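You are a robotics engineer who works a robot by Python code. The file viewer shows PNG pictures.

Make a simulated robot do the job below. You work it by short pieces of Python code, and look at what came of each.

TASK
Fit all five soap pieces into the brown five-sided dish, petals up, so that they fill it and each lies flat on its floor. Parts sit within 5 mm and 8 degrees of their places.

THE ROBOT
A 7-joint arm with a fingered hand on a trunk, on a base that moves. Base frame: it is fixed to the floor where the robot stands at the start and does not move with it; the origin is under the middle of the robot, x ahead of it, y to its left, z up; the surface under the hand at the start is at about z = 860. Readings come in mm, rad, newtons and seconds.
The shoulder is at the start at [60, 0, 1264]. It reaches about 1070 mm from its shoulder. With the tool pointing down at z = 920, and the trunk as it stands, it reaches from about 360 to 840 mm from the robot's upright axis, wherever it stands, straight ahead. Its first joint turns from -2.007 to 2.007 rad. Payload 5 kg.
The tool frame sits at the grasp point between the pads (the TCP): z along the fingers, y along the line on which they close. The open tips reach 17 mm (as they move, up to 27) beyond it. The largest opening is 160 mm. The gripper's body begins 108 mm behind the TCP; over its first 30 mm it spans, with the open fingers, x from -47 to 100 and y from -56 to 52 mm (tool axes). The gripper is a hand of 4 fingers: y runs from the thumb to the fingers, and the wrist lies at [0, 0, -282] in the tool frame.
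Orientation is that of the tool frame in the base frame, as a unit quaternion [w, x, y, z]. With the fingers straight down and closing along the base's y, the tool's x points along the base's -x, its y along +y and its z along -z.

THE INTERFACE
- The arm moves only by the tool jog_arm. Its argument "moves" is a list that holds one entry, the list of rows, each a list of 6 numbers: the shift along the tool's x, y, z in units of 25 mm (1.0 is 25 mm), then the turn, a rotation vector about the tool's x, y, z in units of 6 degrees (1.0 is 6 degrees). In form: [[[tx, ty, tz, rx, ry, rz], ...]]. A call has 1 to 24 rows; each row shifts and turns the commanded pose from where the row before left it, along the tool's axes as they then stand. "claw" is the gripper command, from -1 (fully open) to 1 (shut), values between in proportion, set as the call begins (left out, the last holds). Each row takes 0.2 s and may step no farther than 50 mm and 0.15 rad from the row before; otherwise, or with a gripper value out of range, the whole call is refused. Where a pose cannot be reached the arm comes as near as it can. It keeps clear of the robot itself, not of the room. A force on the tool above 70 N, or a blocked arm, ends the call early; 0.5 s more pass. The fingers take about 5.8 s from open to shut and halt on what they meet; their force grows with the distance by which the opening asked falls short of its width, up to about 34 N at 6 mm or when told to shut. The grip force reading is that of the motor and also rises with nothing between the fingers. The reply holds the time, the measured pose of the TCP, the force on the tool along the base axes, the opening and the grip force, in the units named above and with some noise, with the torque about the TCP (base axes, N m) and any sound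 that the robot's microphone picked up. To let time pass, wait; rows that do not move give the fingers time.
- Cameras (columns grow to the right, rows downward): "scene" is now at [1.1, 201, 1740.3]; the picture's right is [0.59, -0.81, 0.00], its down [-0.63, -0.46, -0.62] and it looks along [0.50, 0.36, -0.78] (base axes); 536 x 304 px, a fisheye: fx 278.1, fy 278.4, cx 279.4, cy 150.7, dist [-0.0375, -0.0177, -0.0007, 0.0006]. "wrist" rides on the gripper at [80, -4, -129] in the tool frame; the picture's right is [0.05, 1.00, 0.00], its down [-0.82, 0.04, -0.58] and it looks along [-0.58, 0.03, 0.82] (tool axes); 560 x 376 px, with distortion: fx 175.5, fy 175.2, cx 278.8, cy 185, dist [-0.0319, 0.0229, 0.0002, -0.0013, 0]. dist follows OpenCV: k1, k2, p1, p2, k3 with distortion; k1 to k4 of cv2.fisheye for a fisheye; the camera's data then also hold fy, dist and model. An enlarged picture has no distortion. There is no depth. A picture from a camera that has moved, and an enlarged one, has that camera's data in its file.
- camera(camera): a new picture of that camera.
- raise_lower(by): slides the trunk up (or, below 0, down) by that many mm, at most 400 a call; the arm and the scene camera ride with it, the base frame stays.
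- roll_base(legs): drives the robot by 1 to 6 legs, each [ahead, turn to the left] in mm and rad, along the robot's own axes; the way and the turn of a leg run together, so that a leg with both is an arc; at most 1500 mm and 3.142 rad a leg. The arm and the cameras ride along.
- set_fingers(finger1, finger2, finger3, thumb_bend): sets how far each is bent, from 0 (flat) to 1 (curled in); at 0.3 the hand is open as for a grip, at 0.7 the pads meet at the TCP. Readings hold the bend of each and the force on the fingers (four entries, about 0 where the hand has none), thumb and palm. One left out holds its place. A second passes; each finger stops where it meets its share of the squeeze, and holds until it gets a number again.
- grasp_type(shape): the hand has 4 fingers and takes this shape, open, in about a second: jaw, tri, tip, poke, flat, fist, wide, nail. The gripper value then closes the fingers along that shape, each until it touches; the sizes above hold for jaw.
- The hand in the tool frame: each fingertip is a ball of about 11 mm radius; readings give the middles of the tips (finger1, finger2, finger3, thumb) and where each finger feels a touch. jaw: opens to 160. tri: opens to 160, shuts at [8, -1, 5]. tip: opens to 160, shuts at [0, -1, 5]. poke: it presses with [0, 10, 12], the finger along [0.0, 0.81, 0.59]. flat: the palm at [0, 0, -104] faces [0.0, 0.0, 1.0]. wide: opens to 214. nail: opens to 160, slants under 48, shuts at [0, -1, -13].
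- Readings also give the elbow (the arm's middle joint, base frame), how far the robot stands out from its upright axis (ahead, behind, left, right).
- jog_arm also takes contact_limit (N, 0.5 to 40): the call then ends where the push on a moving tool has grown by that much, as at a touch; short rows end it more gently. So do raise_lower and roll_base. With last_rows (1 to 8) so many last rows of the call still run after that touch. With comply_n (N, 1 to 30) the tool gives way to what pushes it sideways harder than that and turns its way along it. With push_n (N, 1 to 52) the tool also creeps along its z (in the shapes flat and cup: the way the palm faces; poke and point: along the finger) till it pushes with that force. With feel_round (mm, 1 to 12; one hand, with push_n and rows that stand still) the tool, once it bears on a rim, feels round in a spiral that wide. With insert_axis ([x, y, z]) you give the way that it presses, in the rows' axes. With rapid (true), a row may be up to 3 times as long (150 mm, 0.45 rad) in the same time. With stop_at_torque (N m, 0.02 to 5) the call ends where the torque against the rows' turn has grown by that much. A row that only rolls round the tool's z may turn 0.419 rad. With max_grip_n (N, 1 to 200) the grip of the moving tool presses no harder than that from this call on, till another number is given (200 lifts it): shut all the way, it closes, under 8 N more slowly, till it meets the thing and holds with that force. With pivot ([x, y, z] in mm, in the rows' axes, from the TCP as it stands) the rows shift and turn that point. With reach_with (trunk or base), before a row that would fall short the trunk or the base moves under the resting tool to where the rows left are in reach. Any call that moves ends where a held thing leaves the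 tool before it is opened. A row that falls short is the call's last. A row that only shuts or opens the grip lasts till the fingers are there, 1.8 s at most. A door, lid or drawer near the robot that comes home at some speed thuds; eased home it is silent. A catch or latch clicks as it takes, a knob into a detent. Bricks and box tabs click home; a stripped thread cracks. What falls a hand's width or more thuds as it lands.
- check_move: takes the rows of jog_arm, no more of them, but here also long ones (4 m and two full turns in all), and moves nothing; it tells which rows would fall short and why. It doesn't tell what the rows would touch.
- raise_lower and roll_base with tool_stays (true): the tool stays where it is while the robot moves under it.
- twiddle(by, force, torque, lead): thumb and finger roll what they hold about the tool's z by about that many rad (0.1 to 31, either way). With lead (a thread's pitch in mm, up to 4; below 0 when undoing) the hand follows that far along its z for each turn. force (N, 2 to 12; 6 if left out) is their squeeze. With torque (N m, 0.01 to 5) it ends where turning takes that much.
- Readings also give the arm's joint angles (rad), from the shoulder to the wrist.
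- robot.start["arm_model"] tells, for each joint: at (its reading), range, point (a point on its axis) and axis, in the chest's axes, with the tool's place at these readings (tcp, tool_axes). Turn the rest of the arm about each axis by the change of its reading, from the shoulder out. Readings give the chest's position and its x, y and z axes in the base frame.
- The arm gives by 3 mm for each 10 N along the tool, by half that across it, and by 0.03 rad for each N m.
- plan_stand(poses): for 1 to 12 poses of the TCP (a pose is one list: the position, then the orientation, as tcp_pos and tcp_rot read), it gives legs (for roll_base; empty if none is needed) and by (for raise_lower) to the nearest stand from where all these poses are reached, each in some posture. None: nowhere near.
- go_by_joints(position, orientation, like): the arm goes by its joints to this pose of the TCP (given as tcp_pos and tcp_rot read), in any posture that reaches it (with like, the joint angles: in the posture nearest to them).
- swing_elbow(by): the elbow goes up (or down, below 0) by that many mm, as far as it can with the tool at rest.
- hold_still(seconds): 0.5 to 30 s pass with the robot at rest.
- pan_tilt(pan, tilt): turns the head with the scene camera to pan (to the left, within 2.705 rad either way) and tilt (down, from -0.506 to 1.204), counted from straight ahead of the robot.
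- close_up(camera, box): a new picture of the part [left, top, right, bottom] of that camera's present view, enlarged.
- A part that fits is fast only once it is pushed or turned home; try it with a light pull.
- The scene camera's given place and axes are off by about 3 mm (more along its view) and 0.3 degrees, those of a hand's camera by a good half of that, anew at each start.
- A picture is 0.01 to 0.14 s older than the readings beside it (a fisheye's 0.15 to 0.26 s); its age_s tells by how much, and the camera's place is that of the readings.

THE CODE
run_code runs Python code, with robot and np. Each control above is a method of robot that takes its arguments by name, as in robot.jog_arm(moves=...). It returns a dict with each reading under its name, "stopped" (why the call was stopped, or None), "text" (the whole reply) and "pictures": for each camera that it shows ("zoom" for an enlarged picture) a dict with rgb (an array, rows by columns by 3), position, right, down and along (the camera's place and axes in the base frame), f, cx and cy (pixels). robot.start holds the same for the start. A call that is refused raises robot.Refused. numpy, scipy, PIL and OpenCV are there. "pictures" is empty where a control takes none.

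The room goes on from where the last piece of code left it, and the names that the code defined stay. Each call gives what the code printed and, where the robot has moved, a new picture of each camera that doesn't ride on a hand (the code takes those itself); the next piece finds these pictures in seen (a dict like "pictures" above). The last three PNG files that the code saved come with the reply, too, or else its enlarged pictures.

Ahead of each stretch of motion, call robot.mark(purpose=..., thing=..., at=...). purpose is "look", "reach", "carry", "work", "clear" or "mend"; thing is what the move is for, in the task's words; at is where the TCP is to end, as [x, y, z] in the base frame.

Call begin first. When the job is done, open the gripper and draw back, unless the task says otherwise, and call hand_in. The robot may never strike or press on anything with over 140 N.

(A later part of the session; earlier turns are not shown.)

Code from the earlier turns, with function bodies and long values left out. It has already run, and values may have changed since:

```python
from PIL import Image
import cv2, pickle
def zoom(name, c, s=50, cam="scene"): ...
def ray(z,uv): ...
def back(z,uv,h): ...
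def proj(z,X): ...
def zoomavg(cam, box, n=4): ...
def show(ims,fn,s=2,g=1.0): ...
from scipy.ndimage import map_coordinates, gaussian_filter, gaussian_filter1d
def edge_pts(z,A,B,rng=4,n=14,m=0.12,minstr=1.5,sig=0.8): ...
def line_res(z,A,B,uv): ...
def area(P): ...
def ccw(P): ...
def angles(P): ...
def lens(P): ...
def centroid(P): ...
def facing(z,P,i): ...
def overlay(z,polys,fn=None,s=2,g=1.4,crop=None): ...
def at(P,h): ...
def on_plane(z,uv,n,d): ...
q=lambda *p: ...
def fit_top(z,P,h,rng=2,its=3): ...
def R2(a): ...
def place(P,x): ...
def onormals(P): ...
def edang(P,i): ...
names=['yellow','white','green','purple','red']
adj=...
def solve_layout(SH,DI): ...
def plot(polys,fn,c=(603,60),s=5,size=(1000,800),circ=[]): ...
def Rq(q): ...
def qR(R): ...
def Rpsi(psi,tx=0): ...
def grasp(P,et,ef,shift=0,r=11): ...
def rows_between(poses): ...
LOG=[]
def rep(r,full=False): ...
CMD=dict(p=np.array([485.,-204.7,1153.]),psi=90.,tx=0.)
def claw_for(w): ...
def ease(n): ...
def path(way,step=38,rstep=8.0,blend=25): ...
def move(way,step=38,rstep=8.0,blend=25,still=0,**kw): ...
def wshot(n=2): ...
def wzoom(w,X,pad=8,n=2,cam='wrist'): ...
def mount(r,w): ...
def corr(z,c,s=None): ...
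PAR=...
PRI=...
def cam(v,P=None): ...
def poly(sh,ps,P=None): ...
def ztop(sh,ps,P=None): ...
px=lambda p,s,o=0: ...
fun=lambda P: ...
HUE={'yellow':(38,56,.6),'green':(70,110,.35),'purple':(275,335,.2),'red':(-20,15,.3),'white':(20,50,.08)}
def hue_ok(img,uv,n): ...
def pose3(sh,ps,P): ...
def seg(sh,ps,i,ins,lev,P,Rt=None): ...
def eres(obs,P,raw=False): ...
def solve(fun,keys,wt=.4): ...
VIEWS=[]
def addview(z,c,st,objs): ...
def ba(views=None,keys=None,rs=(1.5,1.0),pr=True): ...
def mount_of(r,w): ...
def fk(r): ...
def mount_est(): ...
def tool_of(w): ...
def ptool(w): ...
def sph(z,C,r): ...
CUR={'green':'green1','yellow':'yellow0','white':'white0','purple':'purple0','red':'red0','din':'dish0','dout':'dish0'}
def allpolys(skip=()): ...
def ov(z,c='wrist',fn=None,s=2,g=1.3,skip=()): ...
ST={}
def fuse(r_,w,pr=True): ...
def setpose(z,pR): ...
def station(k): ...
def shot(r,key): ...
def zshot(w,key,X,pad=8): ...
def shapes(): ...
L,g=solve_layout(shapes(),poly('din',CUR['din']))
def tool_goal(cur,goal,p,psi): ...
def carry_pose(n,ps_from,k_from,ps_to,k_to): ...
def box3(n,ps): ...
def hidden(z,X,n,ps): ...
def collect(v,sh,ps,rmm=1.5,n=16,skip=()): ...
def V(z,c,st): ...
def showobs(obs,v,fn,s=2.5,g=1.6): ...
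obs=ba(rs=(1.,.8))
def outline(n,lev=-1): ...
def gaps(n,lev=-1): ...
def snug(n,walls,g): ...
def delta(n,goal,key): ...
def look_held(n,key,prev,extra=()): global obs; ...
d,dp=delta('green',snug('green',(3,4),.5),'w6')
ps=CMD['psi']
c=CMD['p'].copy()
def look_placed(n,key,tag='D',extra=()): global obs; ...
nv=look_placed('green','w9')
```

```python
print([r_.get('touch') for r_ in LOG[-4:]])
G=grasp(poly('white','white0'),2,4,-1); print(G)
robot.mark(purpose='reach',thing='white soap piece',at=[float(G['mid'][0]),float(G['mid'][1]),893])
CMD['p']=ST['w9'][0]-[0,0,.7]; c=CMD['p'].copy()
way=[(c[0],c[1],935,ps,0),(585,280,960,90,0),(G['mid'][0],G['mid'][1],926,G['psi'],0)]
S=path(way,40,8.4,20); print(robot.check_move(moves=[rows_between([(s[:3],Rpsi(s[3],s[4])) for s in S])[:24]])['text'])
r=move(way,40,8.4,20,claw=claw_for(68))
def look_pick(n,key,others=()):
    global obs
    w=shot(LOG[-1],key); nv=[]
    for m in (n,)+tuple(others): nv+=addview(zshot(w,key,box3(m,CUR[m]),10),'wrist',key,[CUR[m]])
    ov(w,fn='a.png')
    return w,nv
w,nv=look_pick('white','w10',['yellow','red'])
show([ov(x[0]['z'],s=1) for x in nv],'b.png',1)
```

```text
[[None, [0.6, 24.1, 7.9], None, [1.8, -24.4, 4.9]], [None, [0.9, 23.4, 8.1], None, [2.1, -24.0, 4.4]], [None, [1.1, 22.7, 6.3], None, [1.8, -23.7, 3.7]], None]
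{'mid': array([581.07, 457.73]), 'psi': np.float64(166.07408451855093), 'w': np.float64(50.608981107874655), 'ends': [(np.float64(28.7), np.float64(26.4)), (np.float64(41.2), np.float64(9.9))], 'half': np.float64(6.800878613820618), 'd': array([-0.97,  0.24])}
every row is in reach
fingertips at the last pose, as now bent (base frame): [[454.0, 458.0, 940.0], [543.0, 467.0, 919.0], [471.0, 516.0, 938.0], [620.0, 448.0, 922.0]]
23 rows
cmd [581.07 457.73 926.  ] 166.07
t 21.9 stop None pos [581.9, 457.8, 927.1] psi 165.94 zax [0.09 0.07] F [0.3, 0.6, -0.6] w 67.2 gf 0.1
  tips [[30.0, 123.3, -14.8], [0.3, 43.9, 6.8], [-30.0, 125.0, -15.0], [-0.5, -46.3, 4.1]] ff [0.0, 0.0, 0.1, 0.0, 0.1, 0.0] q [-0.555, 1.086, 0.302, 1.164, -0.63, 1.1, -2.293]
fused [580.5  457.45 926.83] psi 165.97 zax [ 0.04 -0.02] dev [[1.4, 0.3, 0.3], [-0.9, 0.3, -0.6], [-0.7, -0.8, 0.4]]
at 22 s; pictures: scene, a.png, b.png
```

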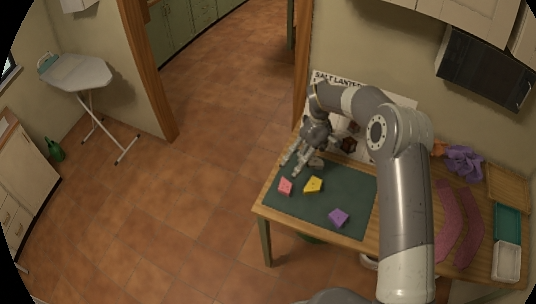

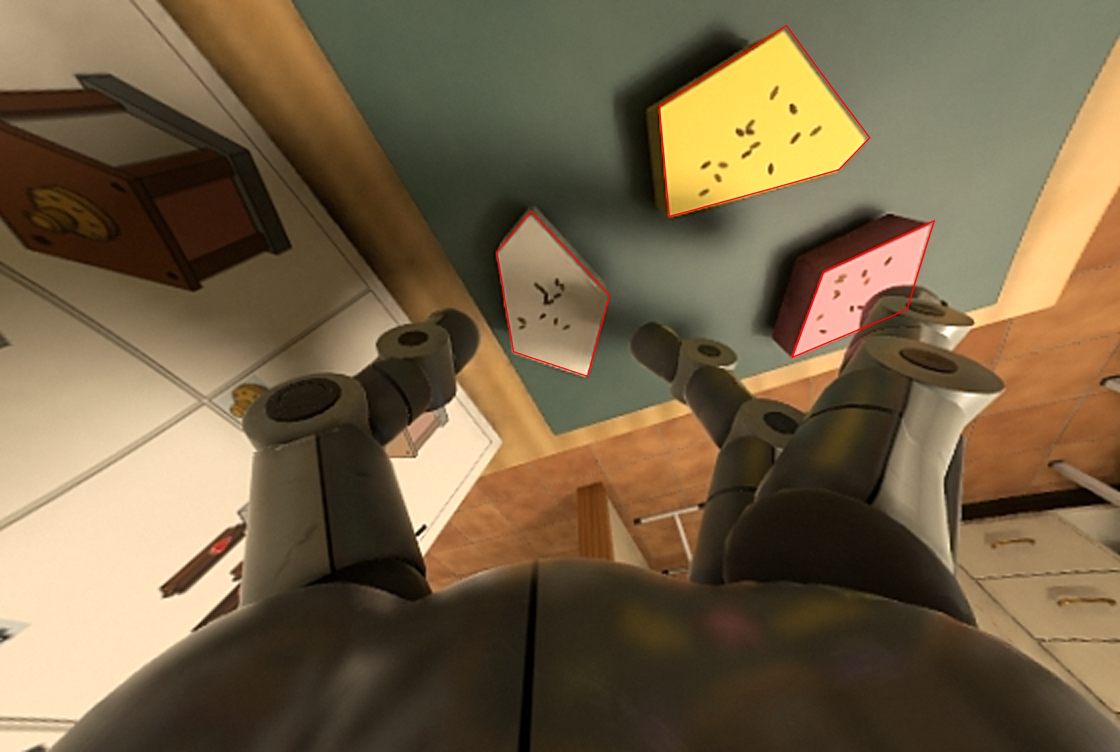

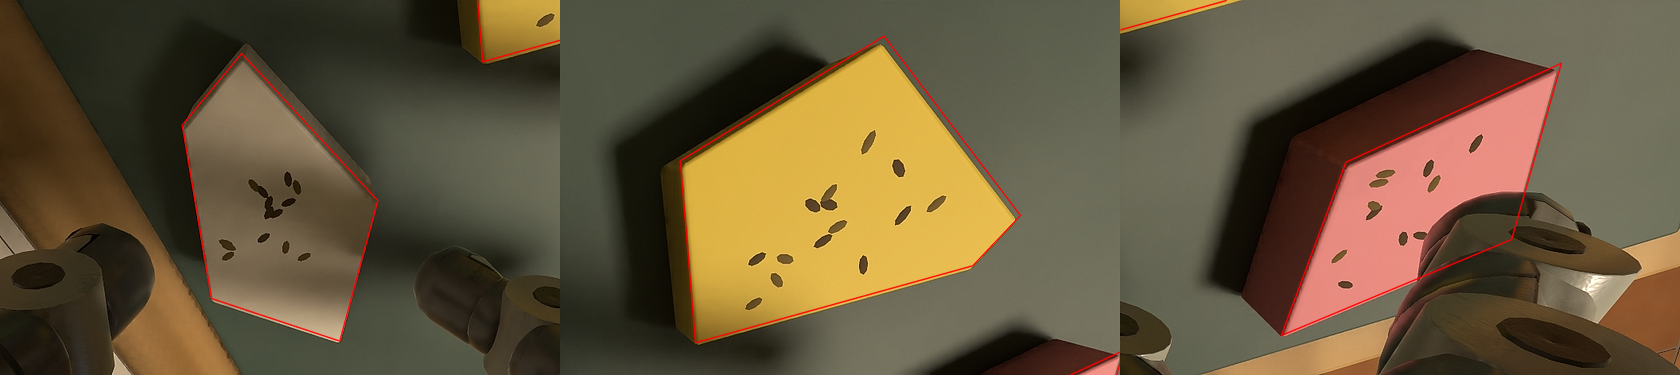

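```python
obs=ba(nv,['st_w10'],(2,1),False)
def gba(drop=('w6','w7','w8'),rs=(1.,.8),pr=True):
    vs=[x for x in VIEWS if x[0]['st'] not in drop and 'H' not in x[2]]
    keys=['scene','wrist','ztop','zrim','h','depth']+[k for k in PAR if k.startswith('sh_')]+sorted({'st_'+x[0]['st'] for x in vs})+sorted({'p_'+x[2] for x in vs})
    return ba(vs,keys,rs,pr)
PRI['sh_red']=(PRI['sh_red'][0],np.full(8,.6))
obs=gba()
show([showobs(obs,x[0],None,1.5,1.2) for x in (nv[0],nv[2])],'a.png',1)
```

```text
edges 210 med res 0.34 t 12
scene [ 2.89 -0.17 -0.09 -0.27  0.19  0.07] +- [1.18 1.57 1.83 0.06 0.07 0.06]
wrist [ 1.02 -0.05 -0.02 -0.06 -0.01 -0.07] +- [0.26 1.2  1.68 0.05 0.06 0.06]
ztop [890.7] +- [2.06]
zrim [877.37] +- [2.07]
h [23.54] +- [0.12]
depth [9.85] +- [0.1]
sh_yellow [12.42 54.79 44.57 40.79 69.38] [137.19  93.06 117.07 102.64  90.04]
sh_white [54.48 24.48 55.27 45.43 51.1 ] [126.84  86.88 132.91 115.61  77.77]
sh_green [50.01 45.04 66.74 56.66] [ 71.53 133.84  64.73  89.9 ]
sh_purple [60.87 56.37 49.77 38.82] [ 89.9  76.   85.4 108.7]
sh_red [44.99 44.29 50.14 56.43] [104.07  77.06 116.29  62.59]
sh_din [151.23  70.55  39.18 124.58  99.19] [ 89.93  90.07 137.12 132.76  90.12]
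sh_dout [170.38  84.37  46.92 138.53 118.72] [ 89.95  90.09 137.11 132.76  90.09]
st_s0 [ 0.01  0.01 -0.07 -0.    0.   -0.01] +- [0.28 0.28 0.27 0.03 0.03 0.03]
st_s1 [ 0.02 -0.01  0.07 -0.   -0.    0.01] +- [0.29 0.29 0.27 0.03 0.03 0.03]
st_w0 [ 0.04  0.15 -0.15 -0.04  0.01 -0.06] +- [0.37 0.35 0.35 0.05 0.05 0.04]
st_w1 [ 0.07  0.23 -0.3   0.03  0.03 -0.05] +- [0.27 0.25 0.21 0.05 0.05 0.05]
st_w10 [ 0.03 -0.28  0.36  0.06 -0.01  0.04] +- [0.39 0.35 0.29 0.07 0.06 0.06]
st_w2 [-0.17  0.01  0.42 -0.    0.02 -0.02] +- [0.24 0.23 0.2  0.05 0.05 0.05]
st_w3 [ 0.27 -0.13 -0.28  0.02  0.03  0.  ] +- [0.25 0.26 0.29 0.07 0.07 0.08]
st_w5 [ 0.02  0.21  0.05 -0.01 -0.05  0.06] +- [0.28 0.27 0.23 0.06 0.06 0.07]
st_w9 [-0.22 -0.19 -0.11 -0.07 -0.03  0.01] +- [0.27 0.26 0.23 0.06 0.06 0.07]
p_dish0 [602.68  54.25  -0.08] +- [1.   0.99 0.61]
p_green0 [541.59 311.93  -0.25] +- [1.52 1.52 2.24]
p_green1 [544.12 245.44   1.85] +- [1.52 1.52 2.23]
p_greenD [633.13  98.57   1.79] +- [1.53 1.53 2.24]
p_purple0 [431.99 257.91  -0.05] +- [1.52 1.53 2.36]
p_red0 [428.41 477.93  -0.14] +- [0.48 0.48 0.55]
p_white0 [582.45 455.67  -0.08] +- [1.38 1.38 1.93]
p_yellow0 [490.53 397.93  -0.14] +- [1.37 1.38 1.95]
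at 22 s; pictures: a.png
```

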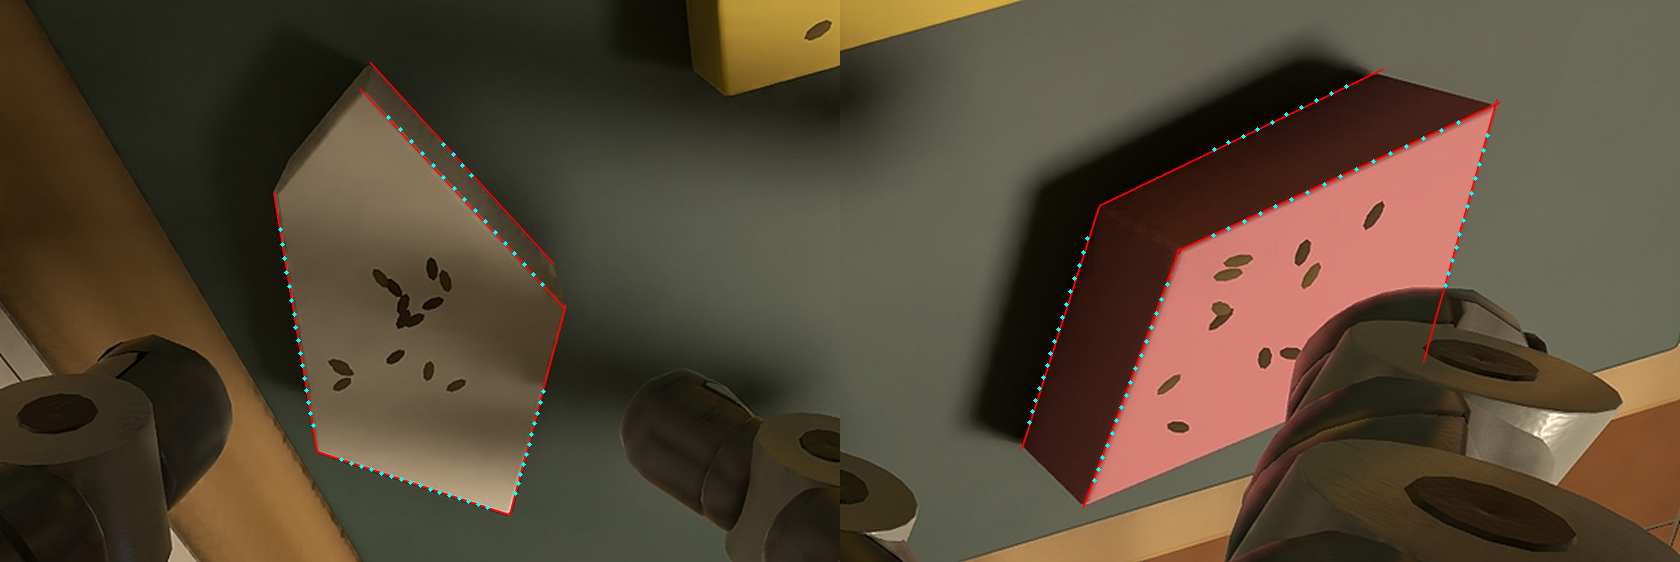

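```python
def true(key):
    z=corr(setpose({},ST[key]),PAR.get('st_'+key,np.zeros(6))); return tool_of(z)
def sync(key):
    p,R=true(key); CMD['p']=p.copy(); return p.copy()
def hue_ok(img,uv,n):
    c=np.stack([map_coordinates(np.asarray(img[...,k],np.float32),[uv[:,1],uv[:,0]],order=1) for k in range(3)],1)
    h=cv2.cvtColor((c[None]/255).astype(np.float32),cv2.COLOR_RGB2HSV)[0]
    lo,hi,s=HUE[n]; ok=(((h[:,0]-lo)%360)<hi-lo)&(h[:,1]>s)
    if n=='white': ok&=(h[:,1]<.48)&(h[:,2]>.12)
    return ok
sync('w10'); G=grasp(poly('white','white0'),2,4,-1); xy=G['mid']+.7*G['d']
r=move([(xy[0],xy[1],PAR['ztop'][0]+2.3,G['psi'],0)],step=11,still=1)
w=shot(r,'w11'); z11=zshot(w,'w11',box3('white','white0')); nv=addview(z11,'wrist','w11',['white0']); obs=ba(nv,['st_w11'],(2,1))
ok=len(obs)>=4 and np.median(np.abs(eres(obs,PAR)))<1; print(ok,true('w11')[0],xy)
if ok:
    r=rep(robot.jog_arm(moves=[[[0.]*6]],claw=claw_for(G['w']-10),max_grip_n=10)); print(r.get('touch'))
    w=shot(r,'w12'); z12=zshot(w,'w12',box3('white','white0'))
    ov(w,fn='a.png'); show([ov(z11,s=1.5),ov(z12,s=1.5)],'b.png',1)
else: ov(w,fn='a.png')
```

```text
7 rows
cmd [580.56 458.46 893.  ] 166.09
t 23.5 stop None pos [582.6, 458.3, 892.7] psi 165.78 zax [0.09 0.07] F [-0.1, 0.3, 0.2] w 67.2 gf 0.1
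  tips [[30.0, 123.3, -14.8], [0.3, 43.9, 6.8], [-30.0, 125.0, -15.0], [-0.5, -46.3, 4.1]] ff [0.0, 0.0, 0.0, 0.0, 0.0, 0.0] q [-0.56, 1.147, 0.297, 1.138, -0.63, 1.054, -2.272]
fused [581.61 458.49 892.46] psi 165.86 zax [0.09 0.06] dev [[1.0, -0.2, 0.2], [-0.4, 0.6, -0.2], [-0.7, -0.5, -0.1]]
edges 5 med res 0.34 t 0
st_w11 [ 0.03 -0.05 -0.02  0.01  0.02 -0.02] +- [0.2  0.21 0.26 0.07 0.07 0.07]
True [581.5  458.42 892.43] [580.56 458.46]
t 24.6 stop None pos [582.4, 458.2, 892.3] psi 165.78 zax [0.09 0.07] F [-0.7, 0.3, 0.1] w 47.2 gf 9.7
  tips [[30.2, 113.1, -5.1], [-0.1, 33.0, 6.2], [-30.2, 113.4, -4.9], [0.2, -36.2, 4.2]] ff [0.0, 9.1, 0.1, 0.0, 9.2, 0.1] q [-0.56, 1.147, 0.297, 1.14, -0.63, 1.052, -2.272]
[None, [1.1, 24.7, 5.7], None, [1.2, -26.4, 4.2]]
fused [581.31 458.39 891.98] psi 165.89 zax [0.09 0.06] dev [[1.1, -0.2, 0.3], [-0.6, 0.6, -0.3], [-0.6, -0.5, -0.0]]
at 25 s; pictures: scene, a.png, b.png
```

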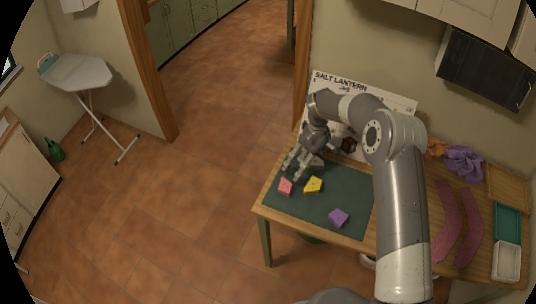

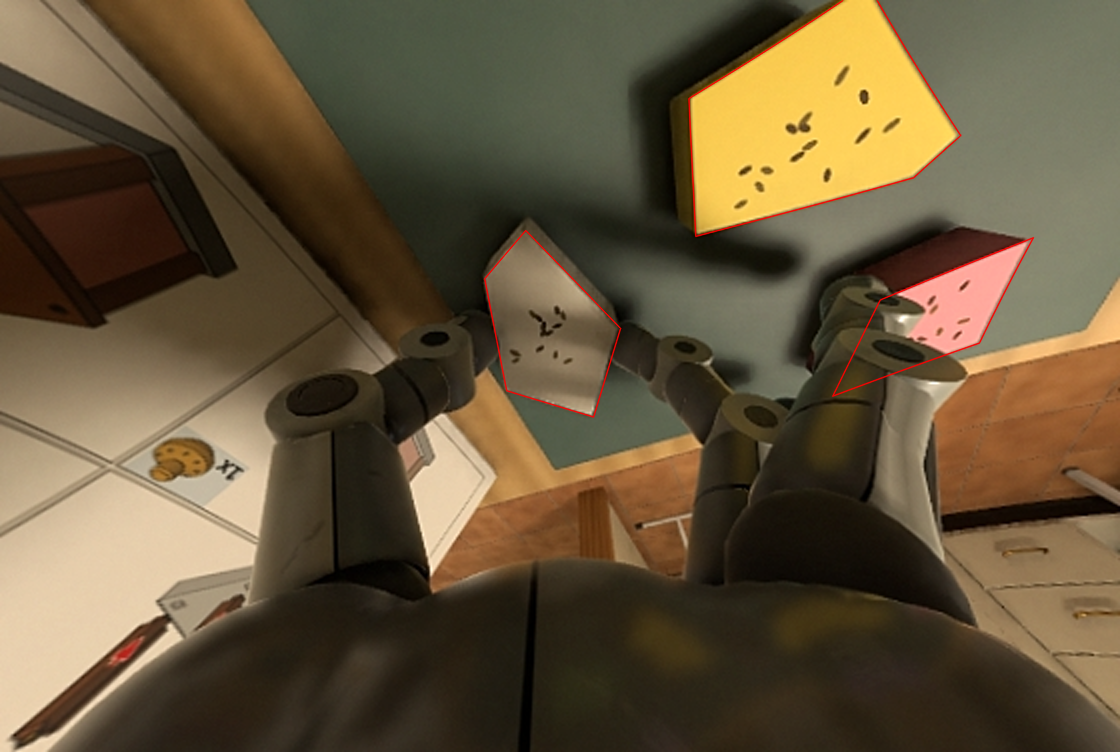

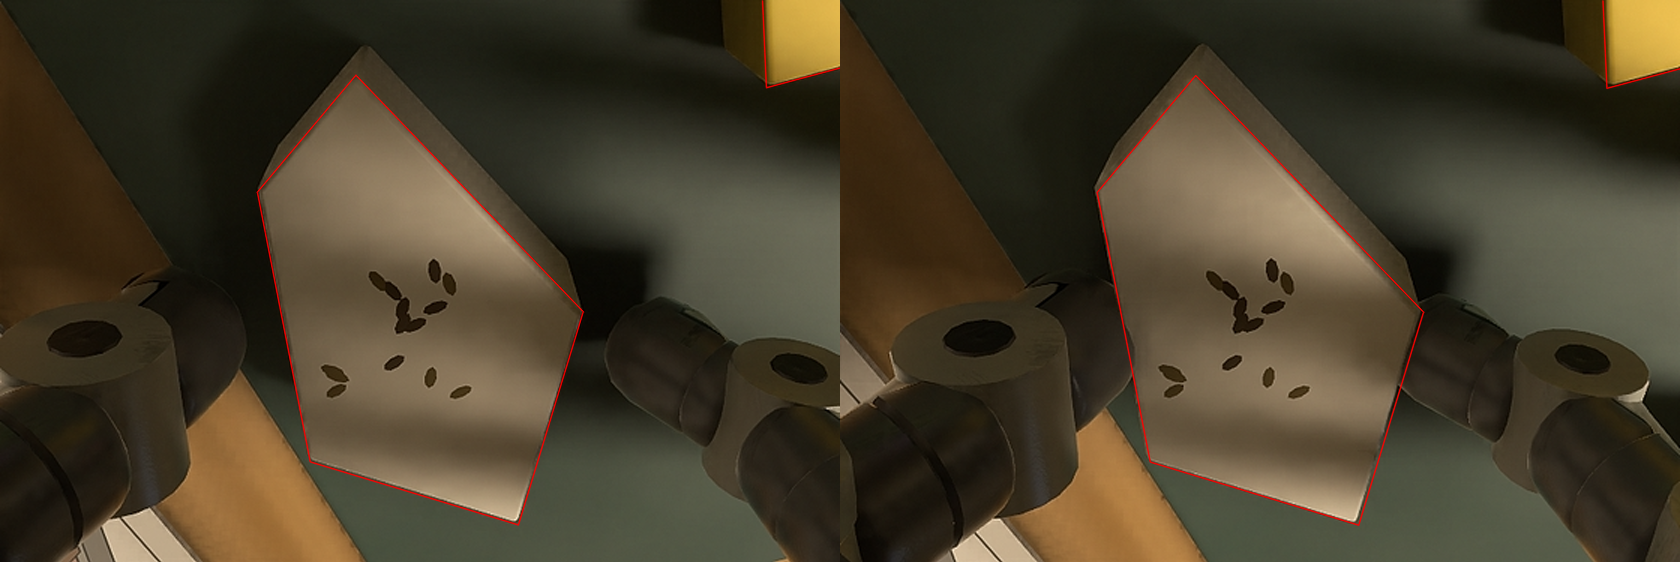

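```python
L,g=solve_layout(shapes(),poly('din',CUR['din'])); print(g)
goal=snug('white',(3,2),(3.,2.)); print(goal,L['white'])
c=sync('w12')
xy,psi=tool_goal(PAR['p_white0'],goal,c,CMD['psi']); print(xy,psi)
robot.mark(purpose='carry',thing='white soap piece',at=[float(xy[0]),float(xy[1]),897])
way=[(c[0],c[1],938,CMD['psi'],0),(xy[0],xy[1],938,psi,0),(xy[0],xy[1],921,psi,0)]
S=path(way,35,8,20); t=robot.check_move(moves=[rows_between([(s[:3],Rpsi(s[3],s[4])) for s in S])[:24]])['text']; print(t)
if t.startswith('every'):
    r=move(way,35,8,20,still=1)
    nv=look_held('white','w13','w12'); _=showobs(obs,nv[-1][0],'a.png'); _=showobs(obs,nv[0][0],'b.png')
```

```text
0.9097367213802906
[624.8   32.08   0.03] [626.66  32.39   0.03]
[623.58  34.77] 167.8985178498257
every row is in reach
fingertips at the last pose, as now bent (base frame): [[507.0, 30.0, 927.0], [591.0, 42.0, 916.0], [519.0, 88.0, 928.0], [659.0, 28.0, 918.0]]
18 rows
cmd [623.58  34.77 921.  ] 167.9
t 28.5 stop None pos [621.2, 34.7, 922.3] psi 167.66 zax [-0.16  0.02] F [0.5, -0.1, -0.7] w 47.0 gf 9.9
  tips [[29.7, 95.1, 4.2], [-0.1, 33.0, 6.2], [-30.0, 98.5, 3.9], [0.2, -36.2, 4.2]] ff [0.0, 9.1, 0.0, 0.0, 9.1, 0.0] q [0.183, 0.838, 0.321, 1.724, -0.595, 0.752, -2.759]
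fused [621.56  34.84 921.73] psi 167.67 zax [-0.18 -0.01] dev [[-0.4, -0.1, 0.6], [0.2, 0.6, -0.8], [0.2, -0.5, 0.3]]
edges 35 med res 0.83 t 1
st_w13 [-0.25  0.63  0.38 -0.07 -0.07 -0.04] +- [0.22 0.24 0.12 0.06 0.06 0.06]
p_whiteH13 [623.97  33.7    1.7  920.17  -0.61   0.63] +- [0.15 0.41 0.24 0.41 0.69 0.57]
white gaps  wall2 {1: 3.77, 2: 3.81} wall3 {2: 4.25, 3: 4.2} green {3: 2.28, 4: 2.04} | bottom over floor [29.5 29.6 29.2 28.6 28.8]
at 29 s; pictures: scene, a.png, b.png
```

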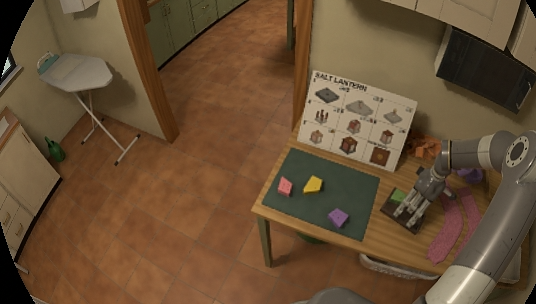

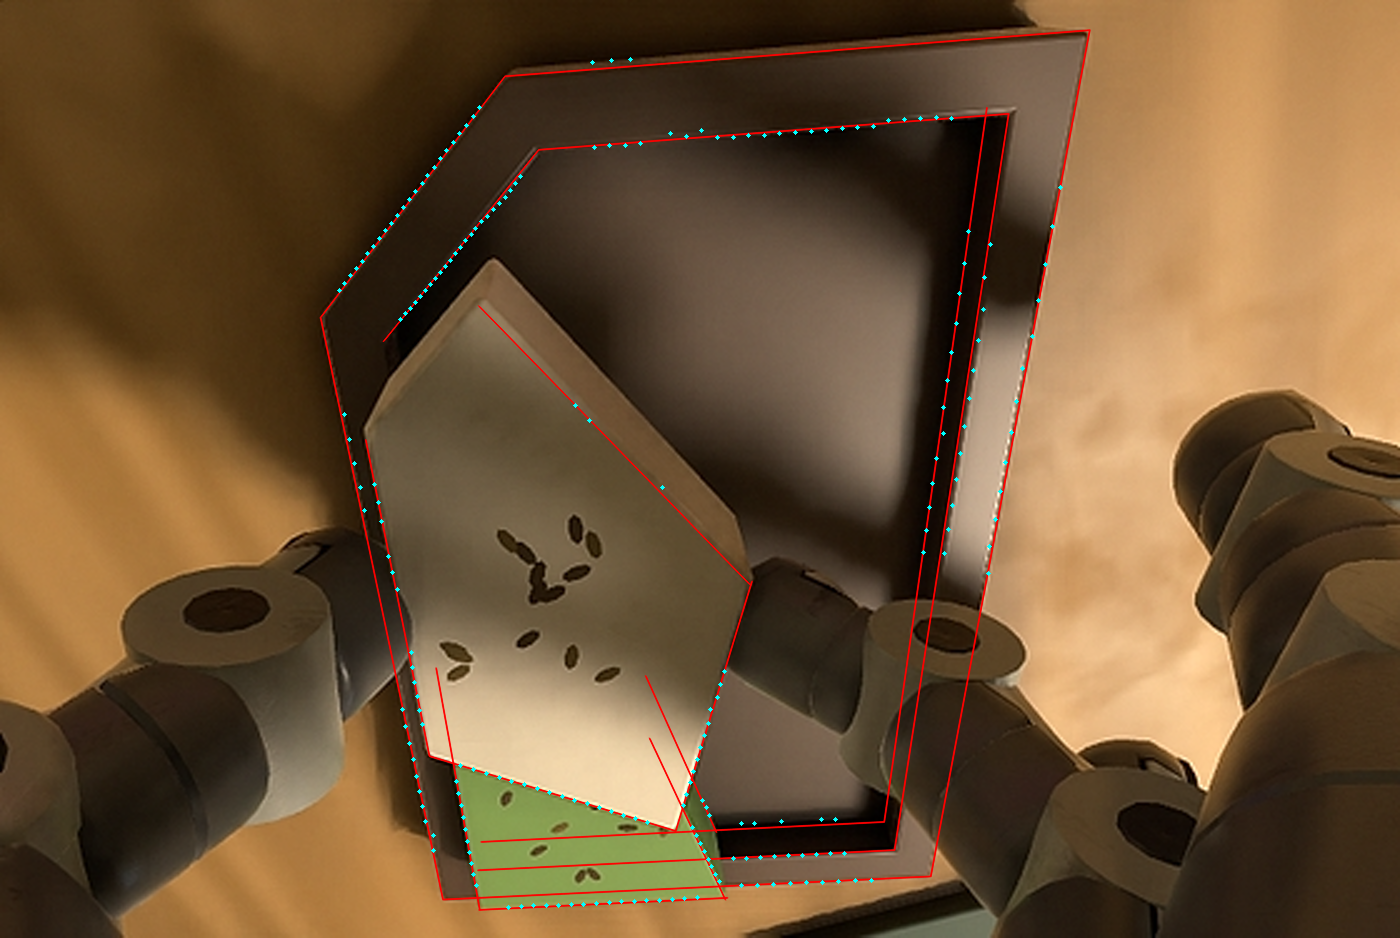

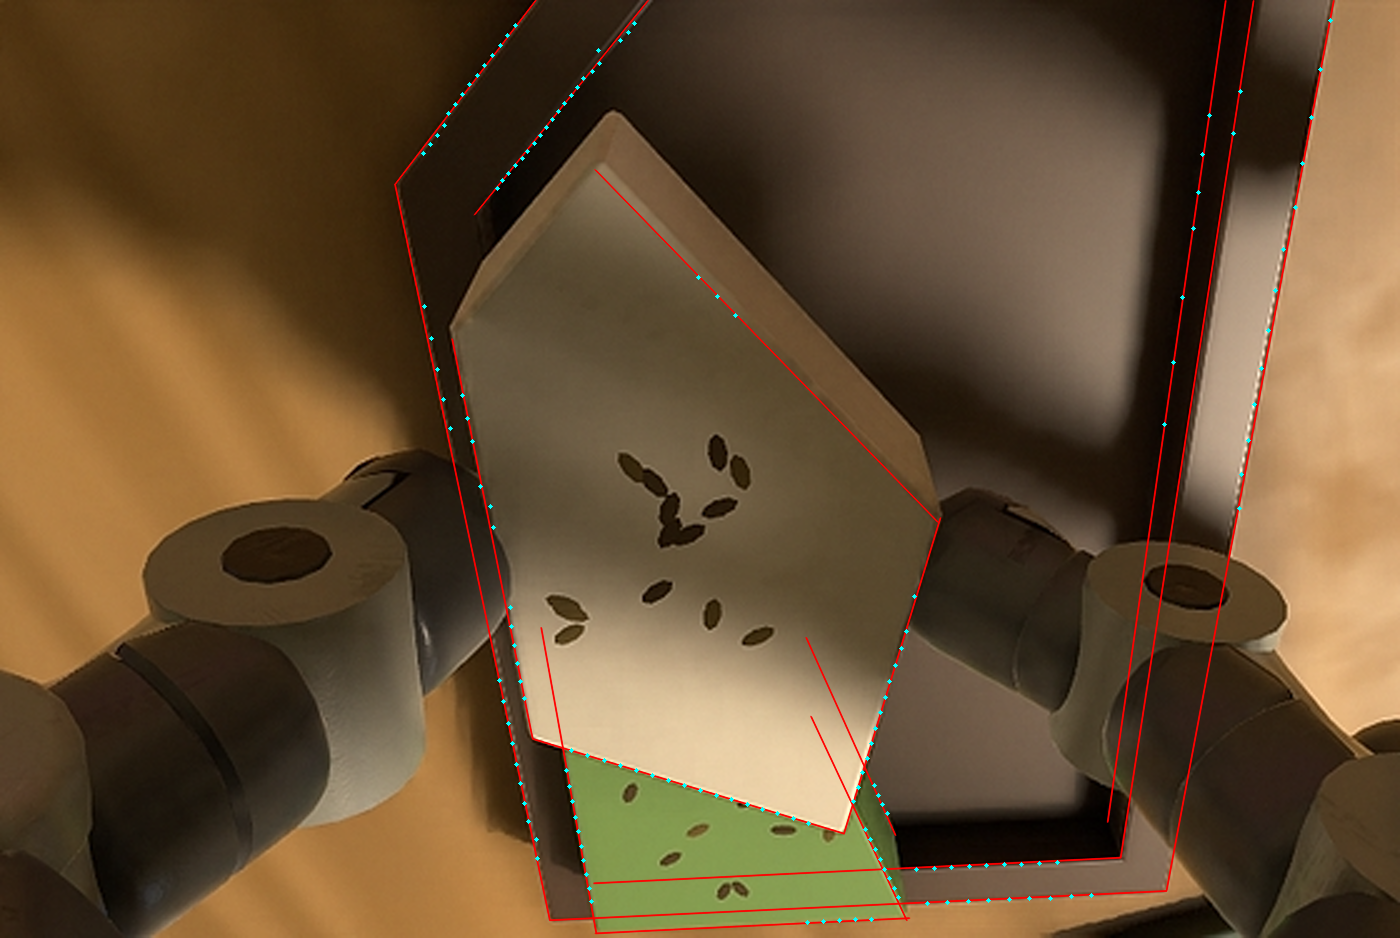

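```python
def hue_ok(img,uv,n):
    c=np.stack([map_coordinates(np.asarray(img[...,k],np.float32),[uv[:,1],uv[:,0]],order=1) for k in range(3)],1)
    h=cv2.cvtColor((c[None]/255).astype(np.float32),cv2.COLOR_RGB2HSV)[0]
    lo,hi,s=HUE[n]; ok=(((h[:,0]-lo)%360)<hi-lo)&(h[:,1]>s)
    if n=='white': ok&=(h[:,1]<.7)&(h[:,2]>.1)
    return ok
HUE['white']=(18,62,.05)
obs=ba(nv,['st_w13','p_whiteH13'],(1.2,.8)); gaps('white'); _=showobs(obs,nv[0][0],'b.png',1.5)
c=sync('w13'); ps=CMD['psi']
d,dp=delta('white',snug('white',(3,2),(1.8,1.4)),'w13'); print(d,dp)
r=move([(c[0]+d[0]*.7,c[1]+d[1]*.8,c[2]-4.5,ps+dp,0),(c[0]+d[0],c[1]+d[1],899,ps+dp,0)],step=4,blend=1.5,contact_limit=3,still=1)
nv=look_held('white','w14','w13'); _=showobs(obs,nv[0][0],'a.png')
```

```text
edges 36 med res 0.74 t 1
st_w13 [-0.25  0.62  0.37 -0.07 -0.07 -0.04] +- [0.22 0.24 0.12 0.06 0.06 0.06]
p_whiteH13 [623.8   32.84   1.64 920.28   0.67  -0.08] +- [0.13 0.26 0.2  0.3  0.49 0.5 ]
white gaps  wall2 {1: 3.46, 2: 3.47} wall3 {2: 4.14, 3: 4.02} green {3: 2.53, 4: 2.23} | bottom over floor [29.1 28.7 28.9 29.5 29.7]
[ 2.2 -0.8] 0.10037967036361646
10 rows
cmd [624.34  34.82 899.  ] 168.0
t 30.7 stop None pos [624.6, 34.8, 898.4] psi 168.07 zax [-0.14  0.18] F [-0.3, 0.1, -1.5] w 47.0 gf 10.0
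  tips [[29.7, 95.1, 4.2], [-0.1, 33.0, 6.2], [-30.0, 98.5, 3.9], [0.2, -36.2, 4.2]] ff [0.0, 9.1, 0.0, 0.0, 9.1, 0.0] q [0.162, 0.881, 0.293, 1.703, -0.578, 0.717, -2.766]
fused [624.71  34.65 898.77] psi 168.12 zax [-0.18  0.11] dev [[-0.1, 0.1, -0.4], [0.8, 0.6, 0.6], [-0.8, -1.0, -0.2]]
edges 32 med res 0.51 t 1
st_w14 [-0.22  0.05 -0.08 -0.01 -0.03 -0.04] +- [0.21 0.22 0.13 0.06 0.06 0.06]
p_whiteH14 [626.67  31.74   2.06 897.18   1.07  -0.3 ] +- [0.13 0.26 0.21 0.31 0.51 0.52]
white gaps  wall2 {1: 0.72, 2: 0.91} wall3 {2: 0.88, 3: 1.17} green {3: 1.74, 4: 1.78} | bottom over floor [5.9 5.2 5.6 6.7 6.9]
at 31 s; pictures: scene, b.png, a.png
```

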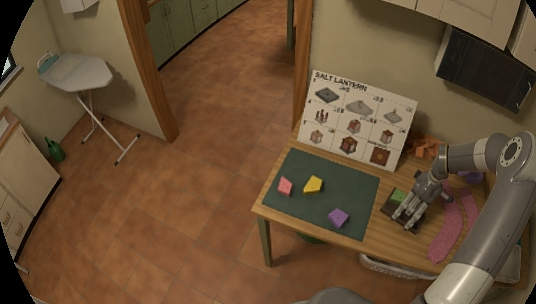

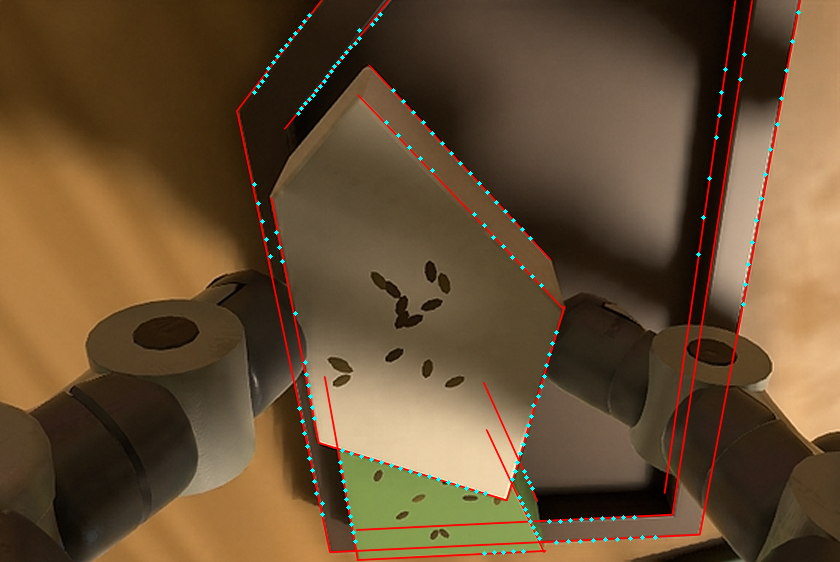

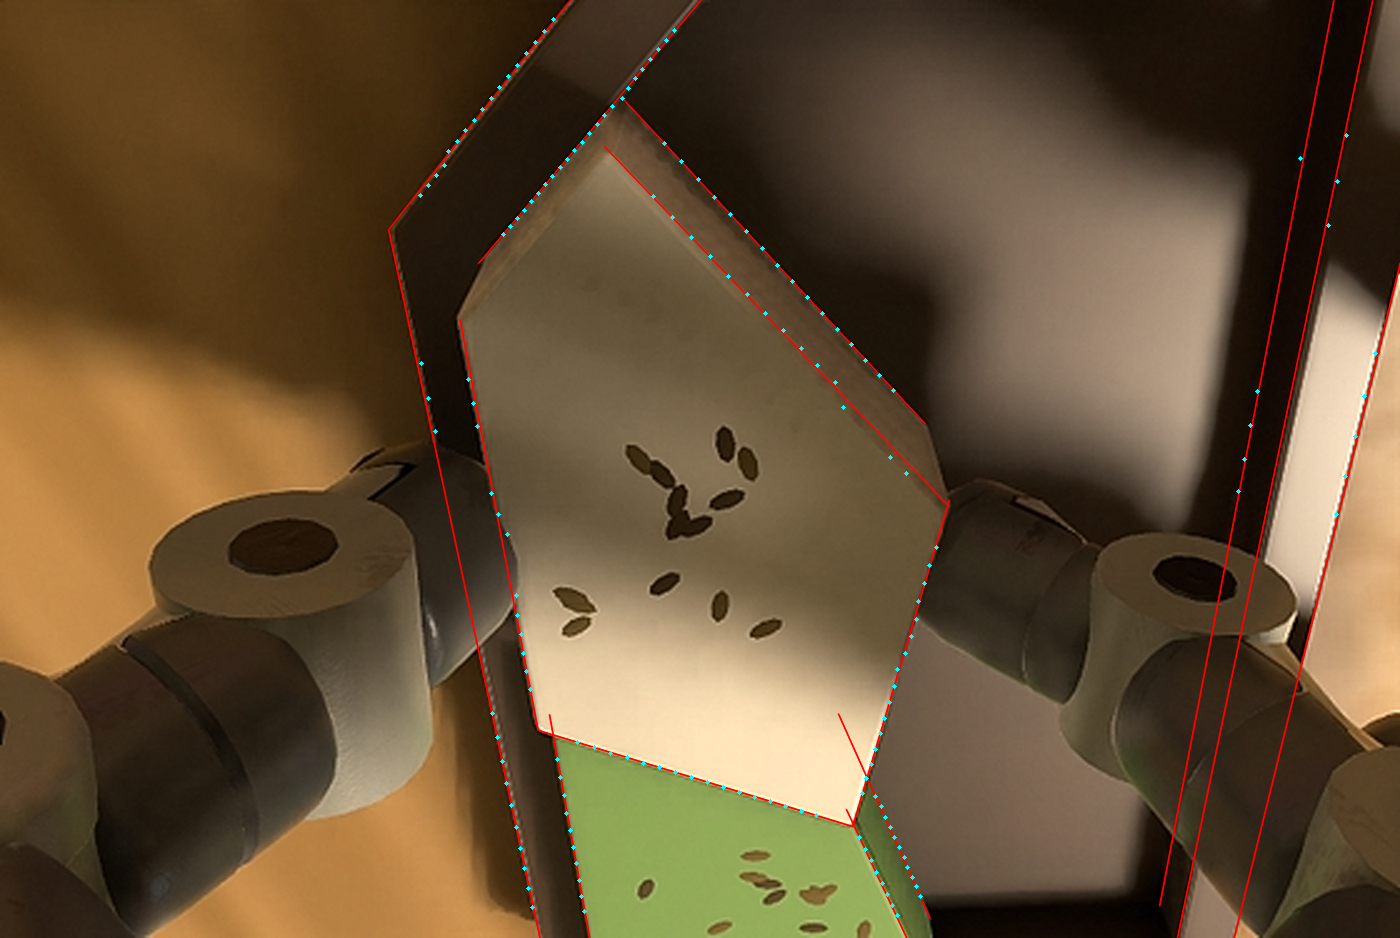

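```python
c=sync('w14'); ps=CMD['psi']
r=move([(c[0]+.9,c[1]+.3,c[2]-1.5,ps-.25,0)],step=1.5,still=1)
nv=look_held('white','w15','w14')
if max(r['finger forces'])<12 and np.linalg.norm(r['contact_force'])<3.5:
    robot.mark(purpose='clear',thing='white soap piece',at=[float(c[0]),float(c[1]),935])
    r=rep(robot.jog_arm(moves=[[[0.]*6]],claw=claw_for(58)))
    nv=look_placed('white','w16')
_=showobs(obs,nv[0][0],'a.png');_=showobs(obs,nv[-1][0],'b.png')
```

```text
3 rows
cmd [625.91  34.93 897.38] 167.75
t 31.4 stop None pos [625.7, 35.0, 898.2] psi 167.66 zax [-0.16  0.02] F [-0.3, -0.4, -0.9] w 46.9 gf 9.7
  tips [[29.7, 95.1, 4.2], [-0.1, 33.0, 6.2], [-30.0, 98.5, 3.9], [0.2, -36.2, 4.2]] ff [0.0, 9.4, 0.0, 0.0, 8.9, 0.1] q [0.161, 0.885, 0.291, 1.7, -0.576, 0.719, -2.761]
fused [625.48  34.9  898.24] psi 167.66 zax [-0.23  0.03] dev [[0.2, 0.1, -0.0], [-0.5, -0.1, -0.6], [0.3, -0.0, 0.8]]
edges 33 med res 0.55 t 1
st_w15 [-0.22  0.14  0.13 -0.04 -0.   -0.1 ] +- [0.21 0.22 0.13 0.06 0.06 0.06]
p_whiteH15 [627.49  32.38   1.72 896.73   0.48   0.26] +- [0.12 0.26 0.2  0.3  0.51 0.52]
white gaps  wall2 {1: 0.84, 2: 0.88} wall3 {2: 0.51, 3: 0.47} green {3: 1.16, 4: 0.92} | bottom over floor [5.8 5.3 5.3 5.7 6.1]
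t 32.7 stop None pos [625.7, 35.2, 898.1] psi 167.50 zax [-0.23  0.11] F [0.2, 0.3, -0.1] w 57.2 gf 0.1
  tips [[30.5, 119.2, -10.2], [-0.3, 39.3, 6.1], [-29.8, 120.7, -9.9], [-0.4, -41.3, 4.1]] ff [0.1, 0.0, 0.0, 0.0, 0.1, 0.0] q [0.161, 0.885, 0.291, 1.698, -0.576, 0.719, -2.759]
fused [625.92  35.   898.32] psi 167.53 zax [-0.23  0.06] dev [[-0.2, 0.2, -0.2], [0.3, -0.1, -0.2], [-0.0, -0.1, 0.5]]
edges 35 med res 0.55 t 1
st_w16 [ 0.04  0.15  0.15  0.   -0.   -0.05] +- [0.21 0.21 0.11 0.06 0.06 0.06]
p_whiteD [627.25  32.17   1.92] +- [0.08 0.12 0.14]
white gaps  wall2 {1: 0.5, 2: 0.63} wall3 {2: 0.5, 3: 0.66} green {3: 1.54, 4: 1.46} | bottom over floor [0. 0. 0. 0. 0.]
at 33 s; pictures: scene, a.png, b.png
```

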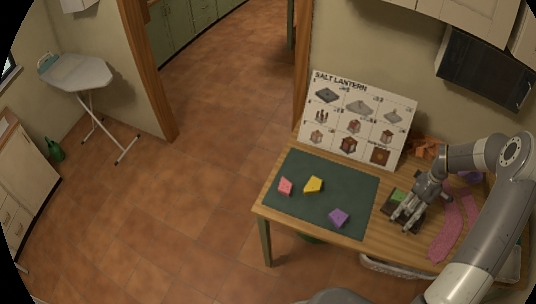

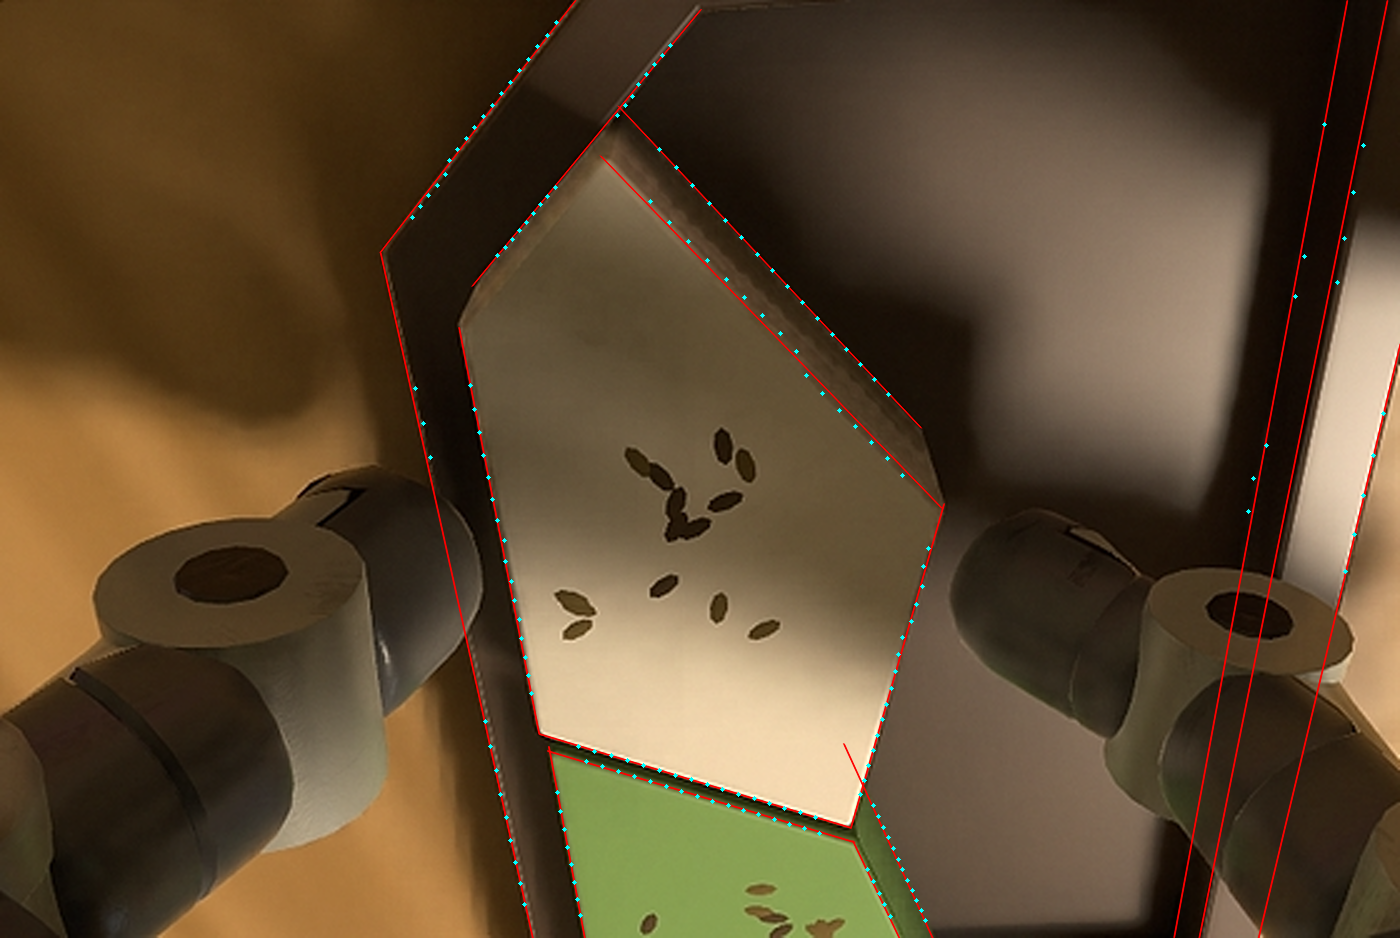

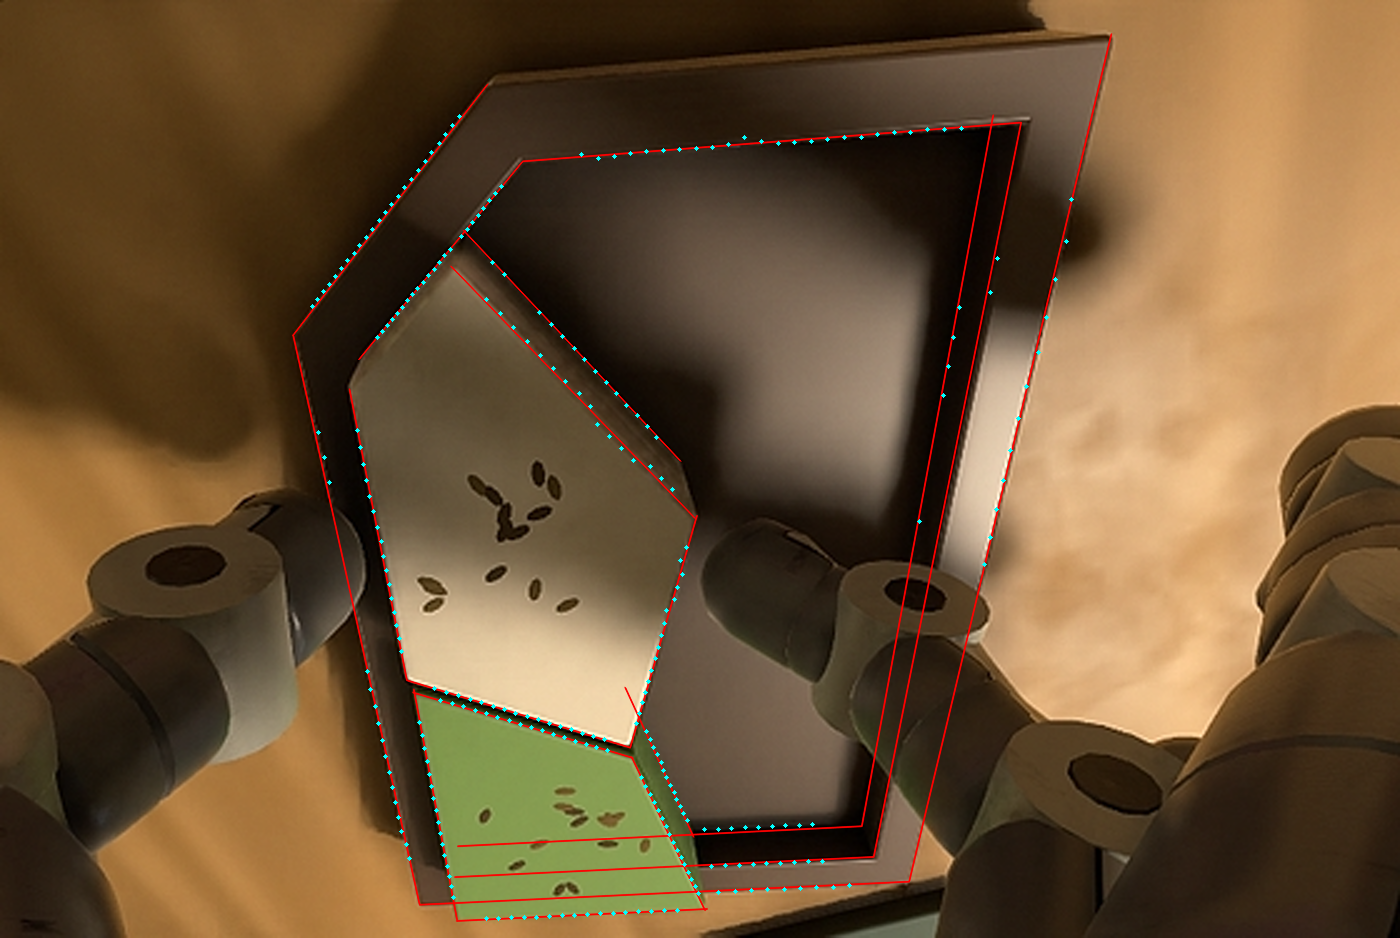

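```python
w=wshot(); zt=corr(setpose(dict(w),(np.zeros(3),np.eye(3))),PAR['wrist'])
zz=corr(setpose(dict(nv[-1][0]['z']),(np.zeros(3),np.eye(3))),PAR['wrist'])
ex=np.array([1.,0,0])
for nm,pp,xs in [('thumb dip',[(185,567),(88,590),(280,560),(190,525),(180,617)],(12,14,16)),('finger dip',[(914,594),(840,585),(989,615),(905,561),(925,640)],(10,12,14))]:
    for x in xs:
        X=on_plane(zz,px(pp,2.5),ex,x); print(nm,x,X[1:].mean(0),np.linalg.norm(X[1:]-X[1:].mean(0),axis=1))
for n,e in [('purple',(1,3)),('yellow',(2,4)),('red',(3,1))]:
    for lab,P in (('pick',poly(n,CUR[n])),('place',place(shapes()[n],L[n]))):
        G=grasp(P,*e); d=G['d']; x=np.array([-d[1],d[0]])
        print(n,lab,G['mid'],round(G['psi'],1),'w',round(G['w'],1),'spare',[(G['mid']+y*d+s*x).round().tolist() for s in(30,-30) for y in(124,96)])
print([(r_['time'],r_['bend']) for r_ in LOG])
Image.fromarray(w['rgb']).resize((1120,752),Image.BICUBIC).save('a.png')
zs=zoomavg('scene',[375,165,455,245],2); show([zs['rgb']],'b.png',2,1.6)
```

```text
thumb dip 12 [ 12.   -48.79 -17.04] [12.7  12.73 13.81 11.81]
thumb dip 14 [ 14.   -47.44 -20.32] [12.33 12.36 13.4  11.46]
thumb dip 16 [ 16.   -46.09 -23.59] [11.96 11.98 13.   11.11]
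finger dip 10 [ 10.    56.15 -12.33] [10.68 10.51 11.67 11.06]
finger dip 12 [ 12.    54.48 -15.65] [10.37 10.21 11.34 10.75]
finger dip 14 [ 14.    52.8  -18.97] [10.07  9.92 11.   10.43]
purple pick [433.67 259.18] 77.0 w 54.6 spare [[432.0, 387.0], [426.0, 359.0], [491.0, 373.0], [484.0, 346.0]]
purple place [583.77 102.17] 91.6 w 54.6 spare [[550.0, 225.0], [551.0, 197.0], [610.0, 227.0], [611.0, 199.0]]
yellow pick [492.19 395.54] 100.5 w 47.9 spare [[440.0, 512.0], [445.0, 484.0], [499.0, 523.0], [504.0, 495.0]]
yellow place [582.43   3.66] -89.0 w 47.9 spare [[615.0, -120.0], [614.0, -92.0], [555.0, -121.0], [554.0, -93.0]]
red pick [428.62 477.02] -69.8 w 44.2 spare [[500.0, 371.0], [490.0, 397.0], [443.0, 350.0], [434.0, 377.0]]
red place [579.62  50.73] -81.9 w 44.2 spare [[627.0, -68.0], [623.0, -40.0], [567.0, -76.0], [563.0, -49.0]]
[(0.9, [0.01, 0.3, 0.01, 0.25]), (4.8, [0.02, 0.54, 0.02, 0.53]), (6.6, [0.02, 0.54, 0.02, 0.53]), (7.5, [0.02, 0.54, 0.02, 0.53]), (9.2, [0.13, 0.6, 0.13, 0.59]), (11.9, [0.26, 0.6, 0.26, 0.59]), (14.0, [0.26, 0.6, 0.26, 0.59]), (14.6, [0.26, 0.6, 0.26, 0.59]), (15.2, [0.26, 0.6, 0.26, 0.59]), (16.7, [0.02, 0.56, 0.03, 0.56]), (21.9, [0.02, 0.53, 0.01, 0.53]), (23.5, [0.02, 0.53, 0.01, 0.53]), (24.6, [0.12, 0.59, 0.12, 0.58]), (28.5, [0.27, 0.59, 0.24, 0.58]), (30.7, [0.27, 0.59, 0.24, 0.58]), (31.4, [0.27, 0.59, 0.24, 0.58]), (32.7, [0.07, 0.56, 0.06, 0.56])]
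at 33 s; pictures: a.png, b.png
```

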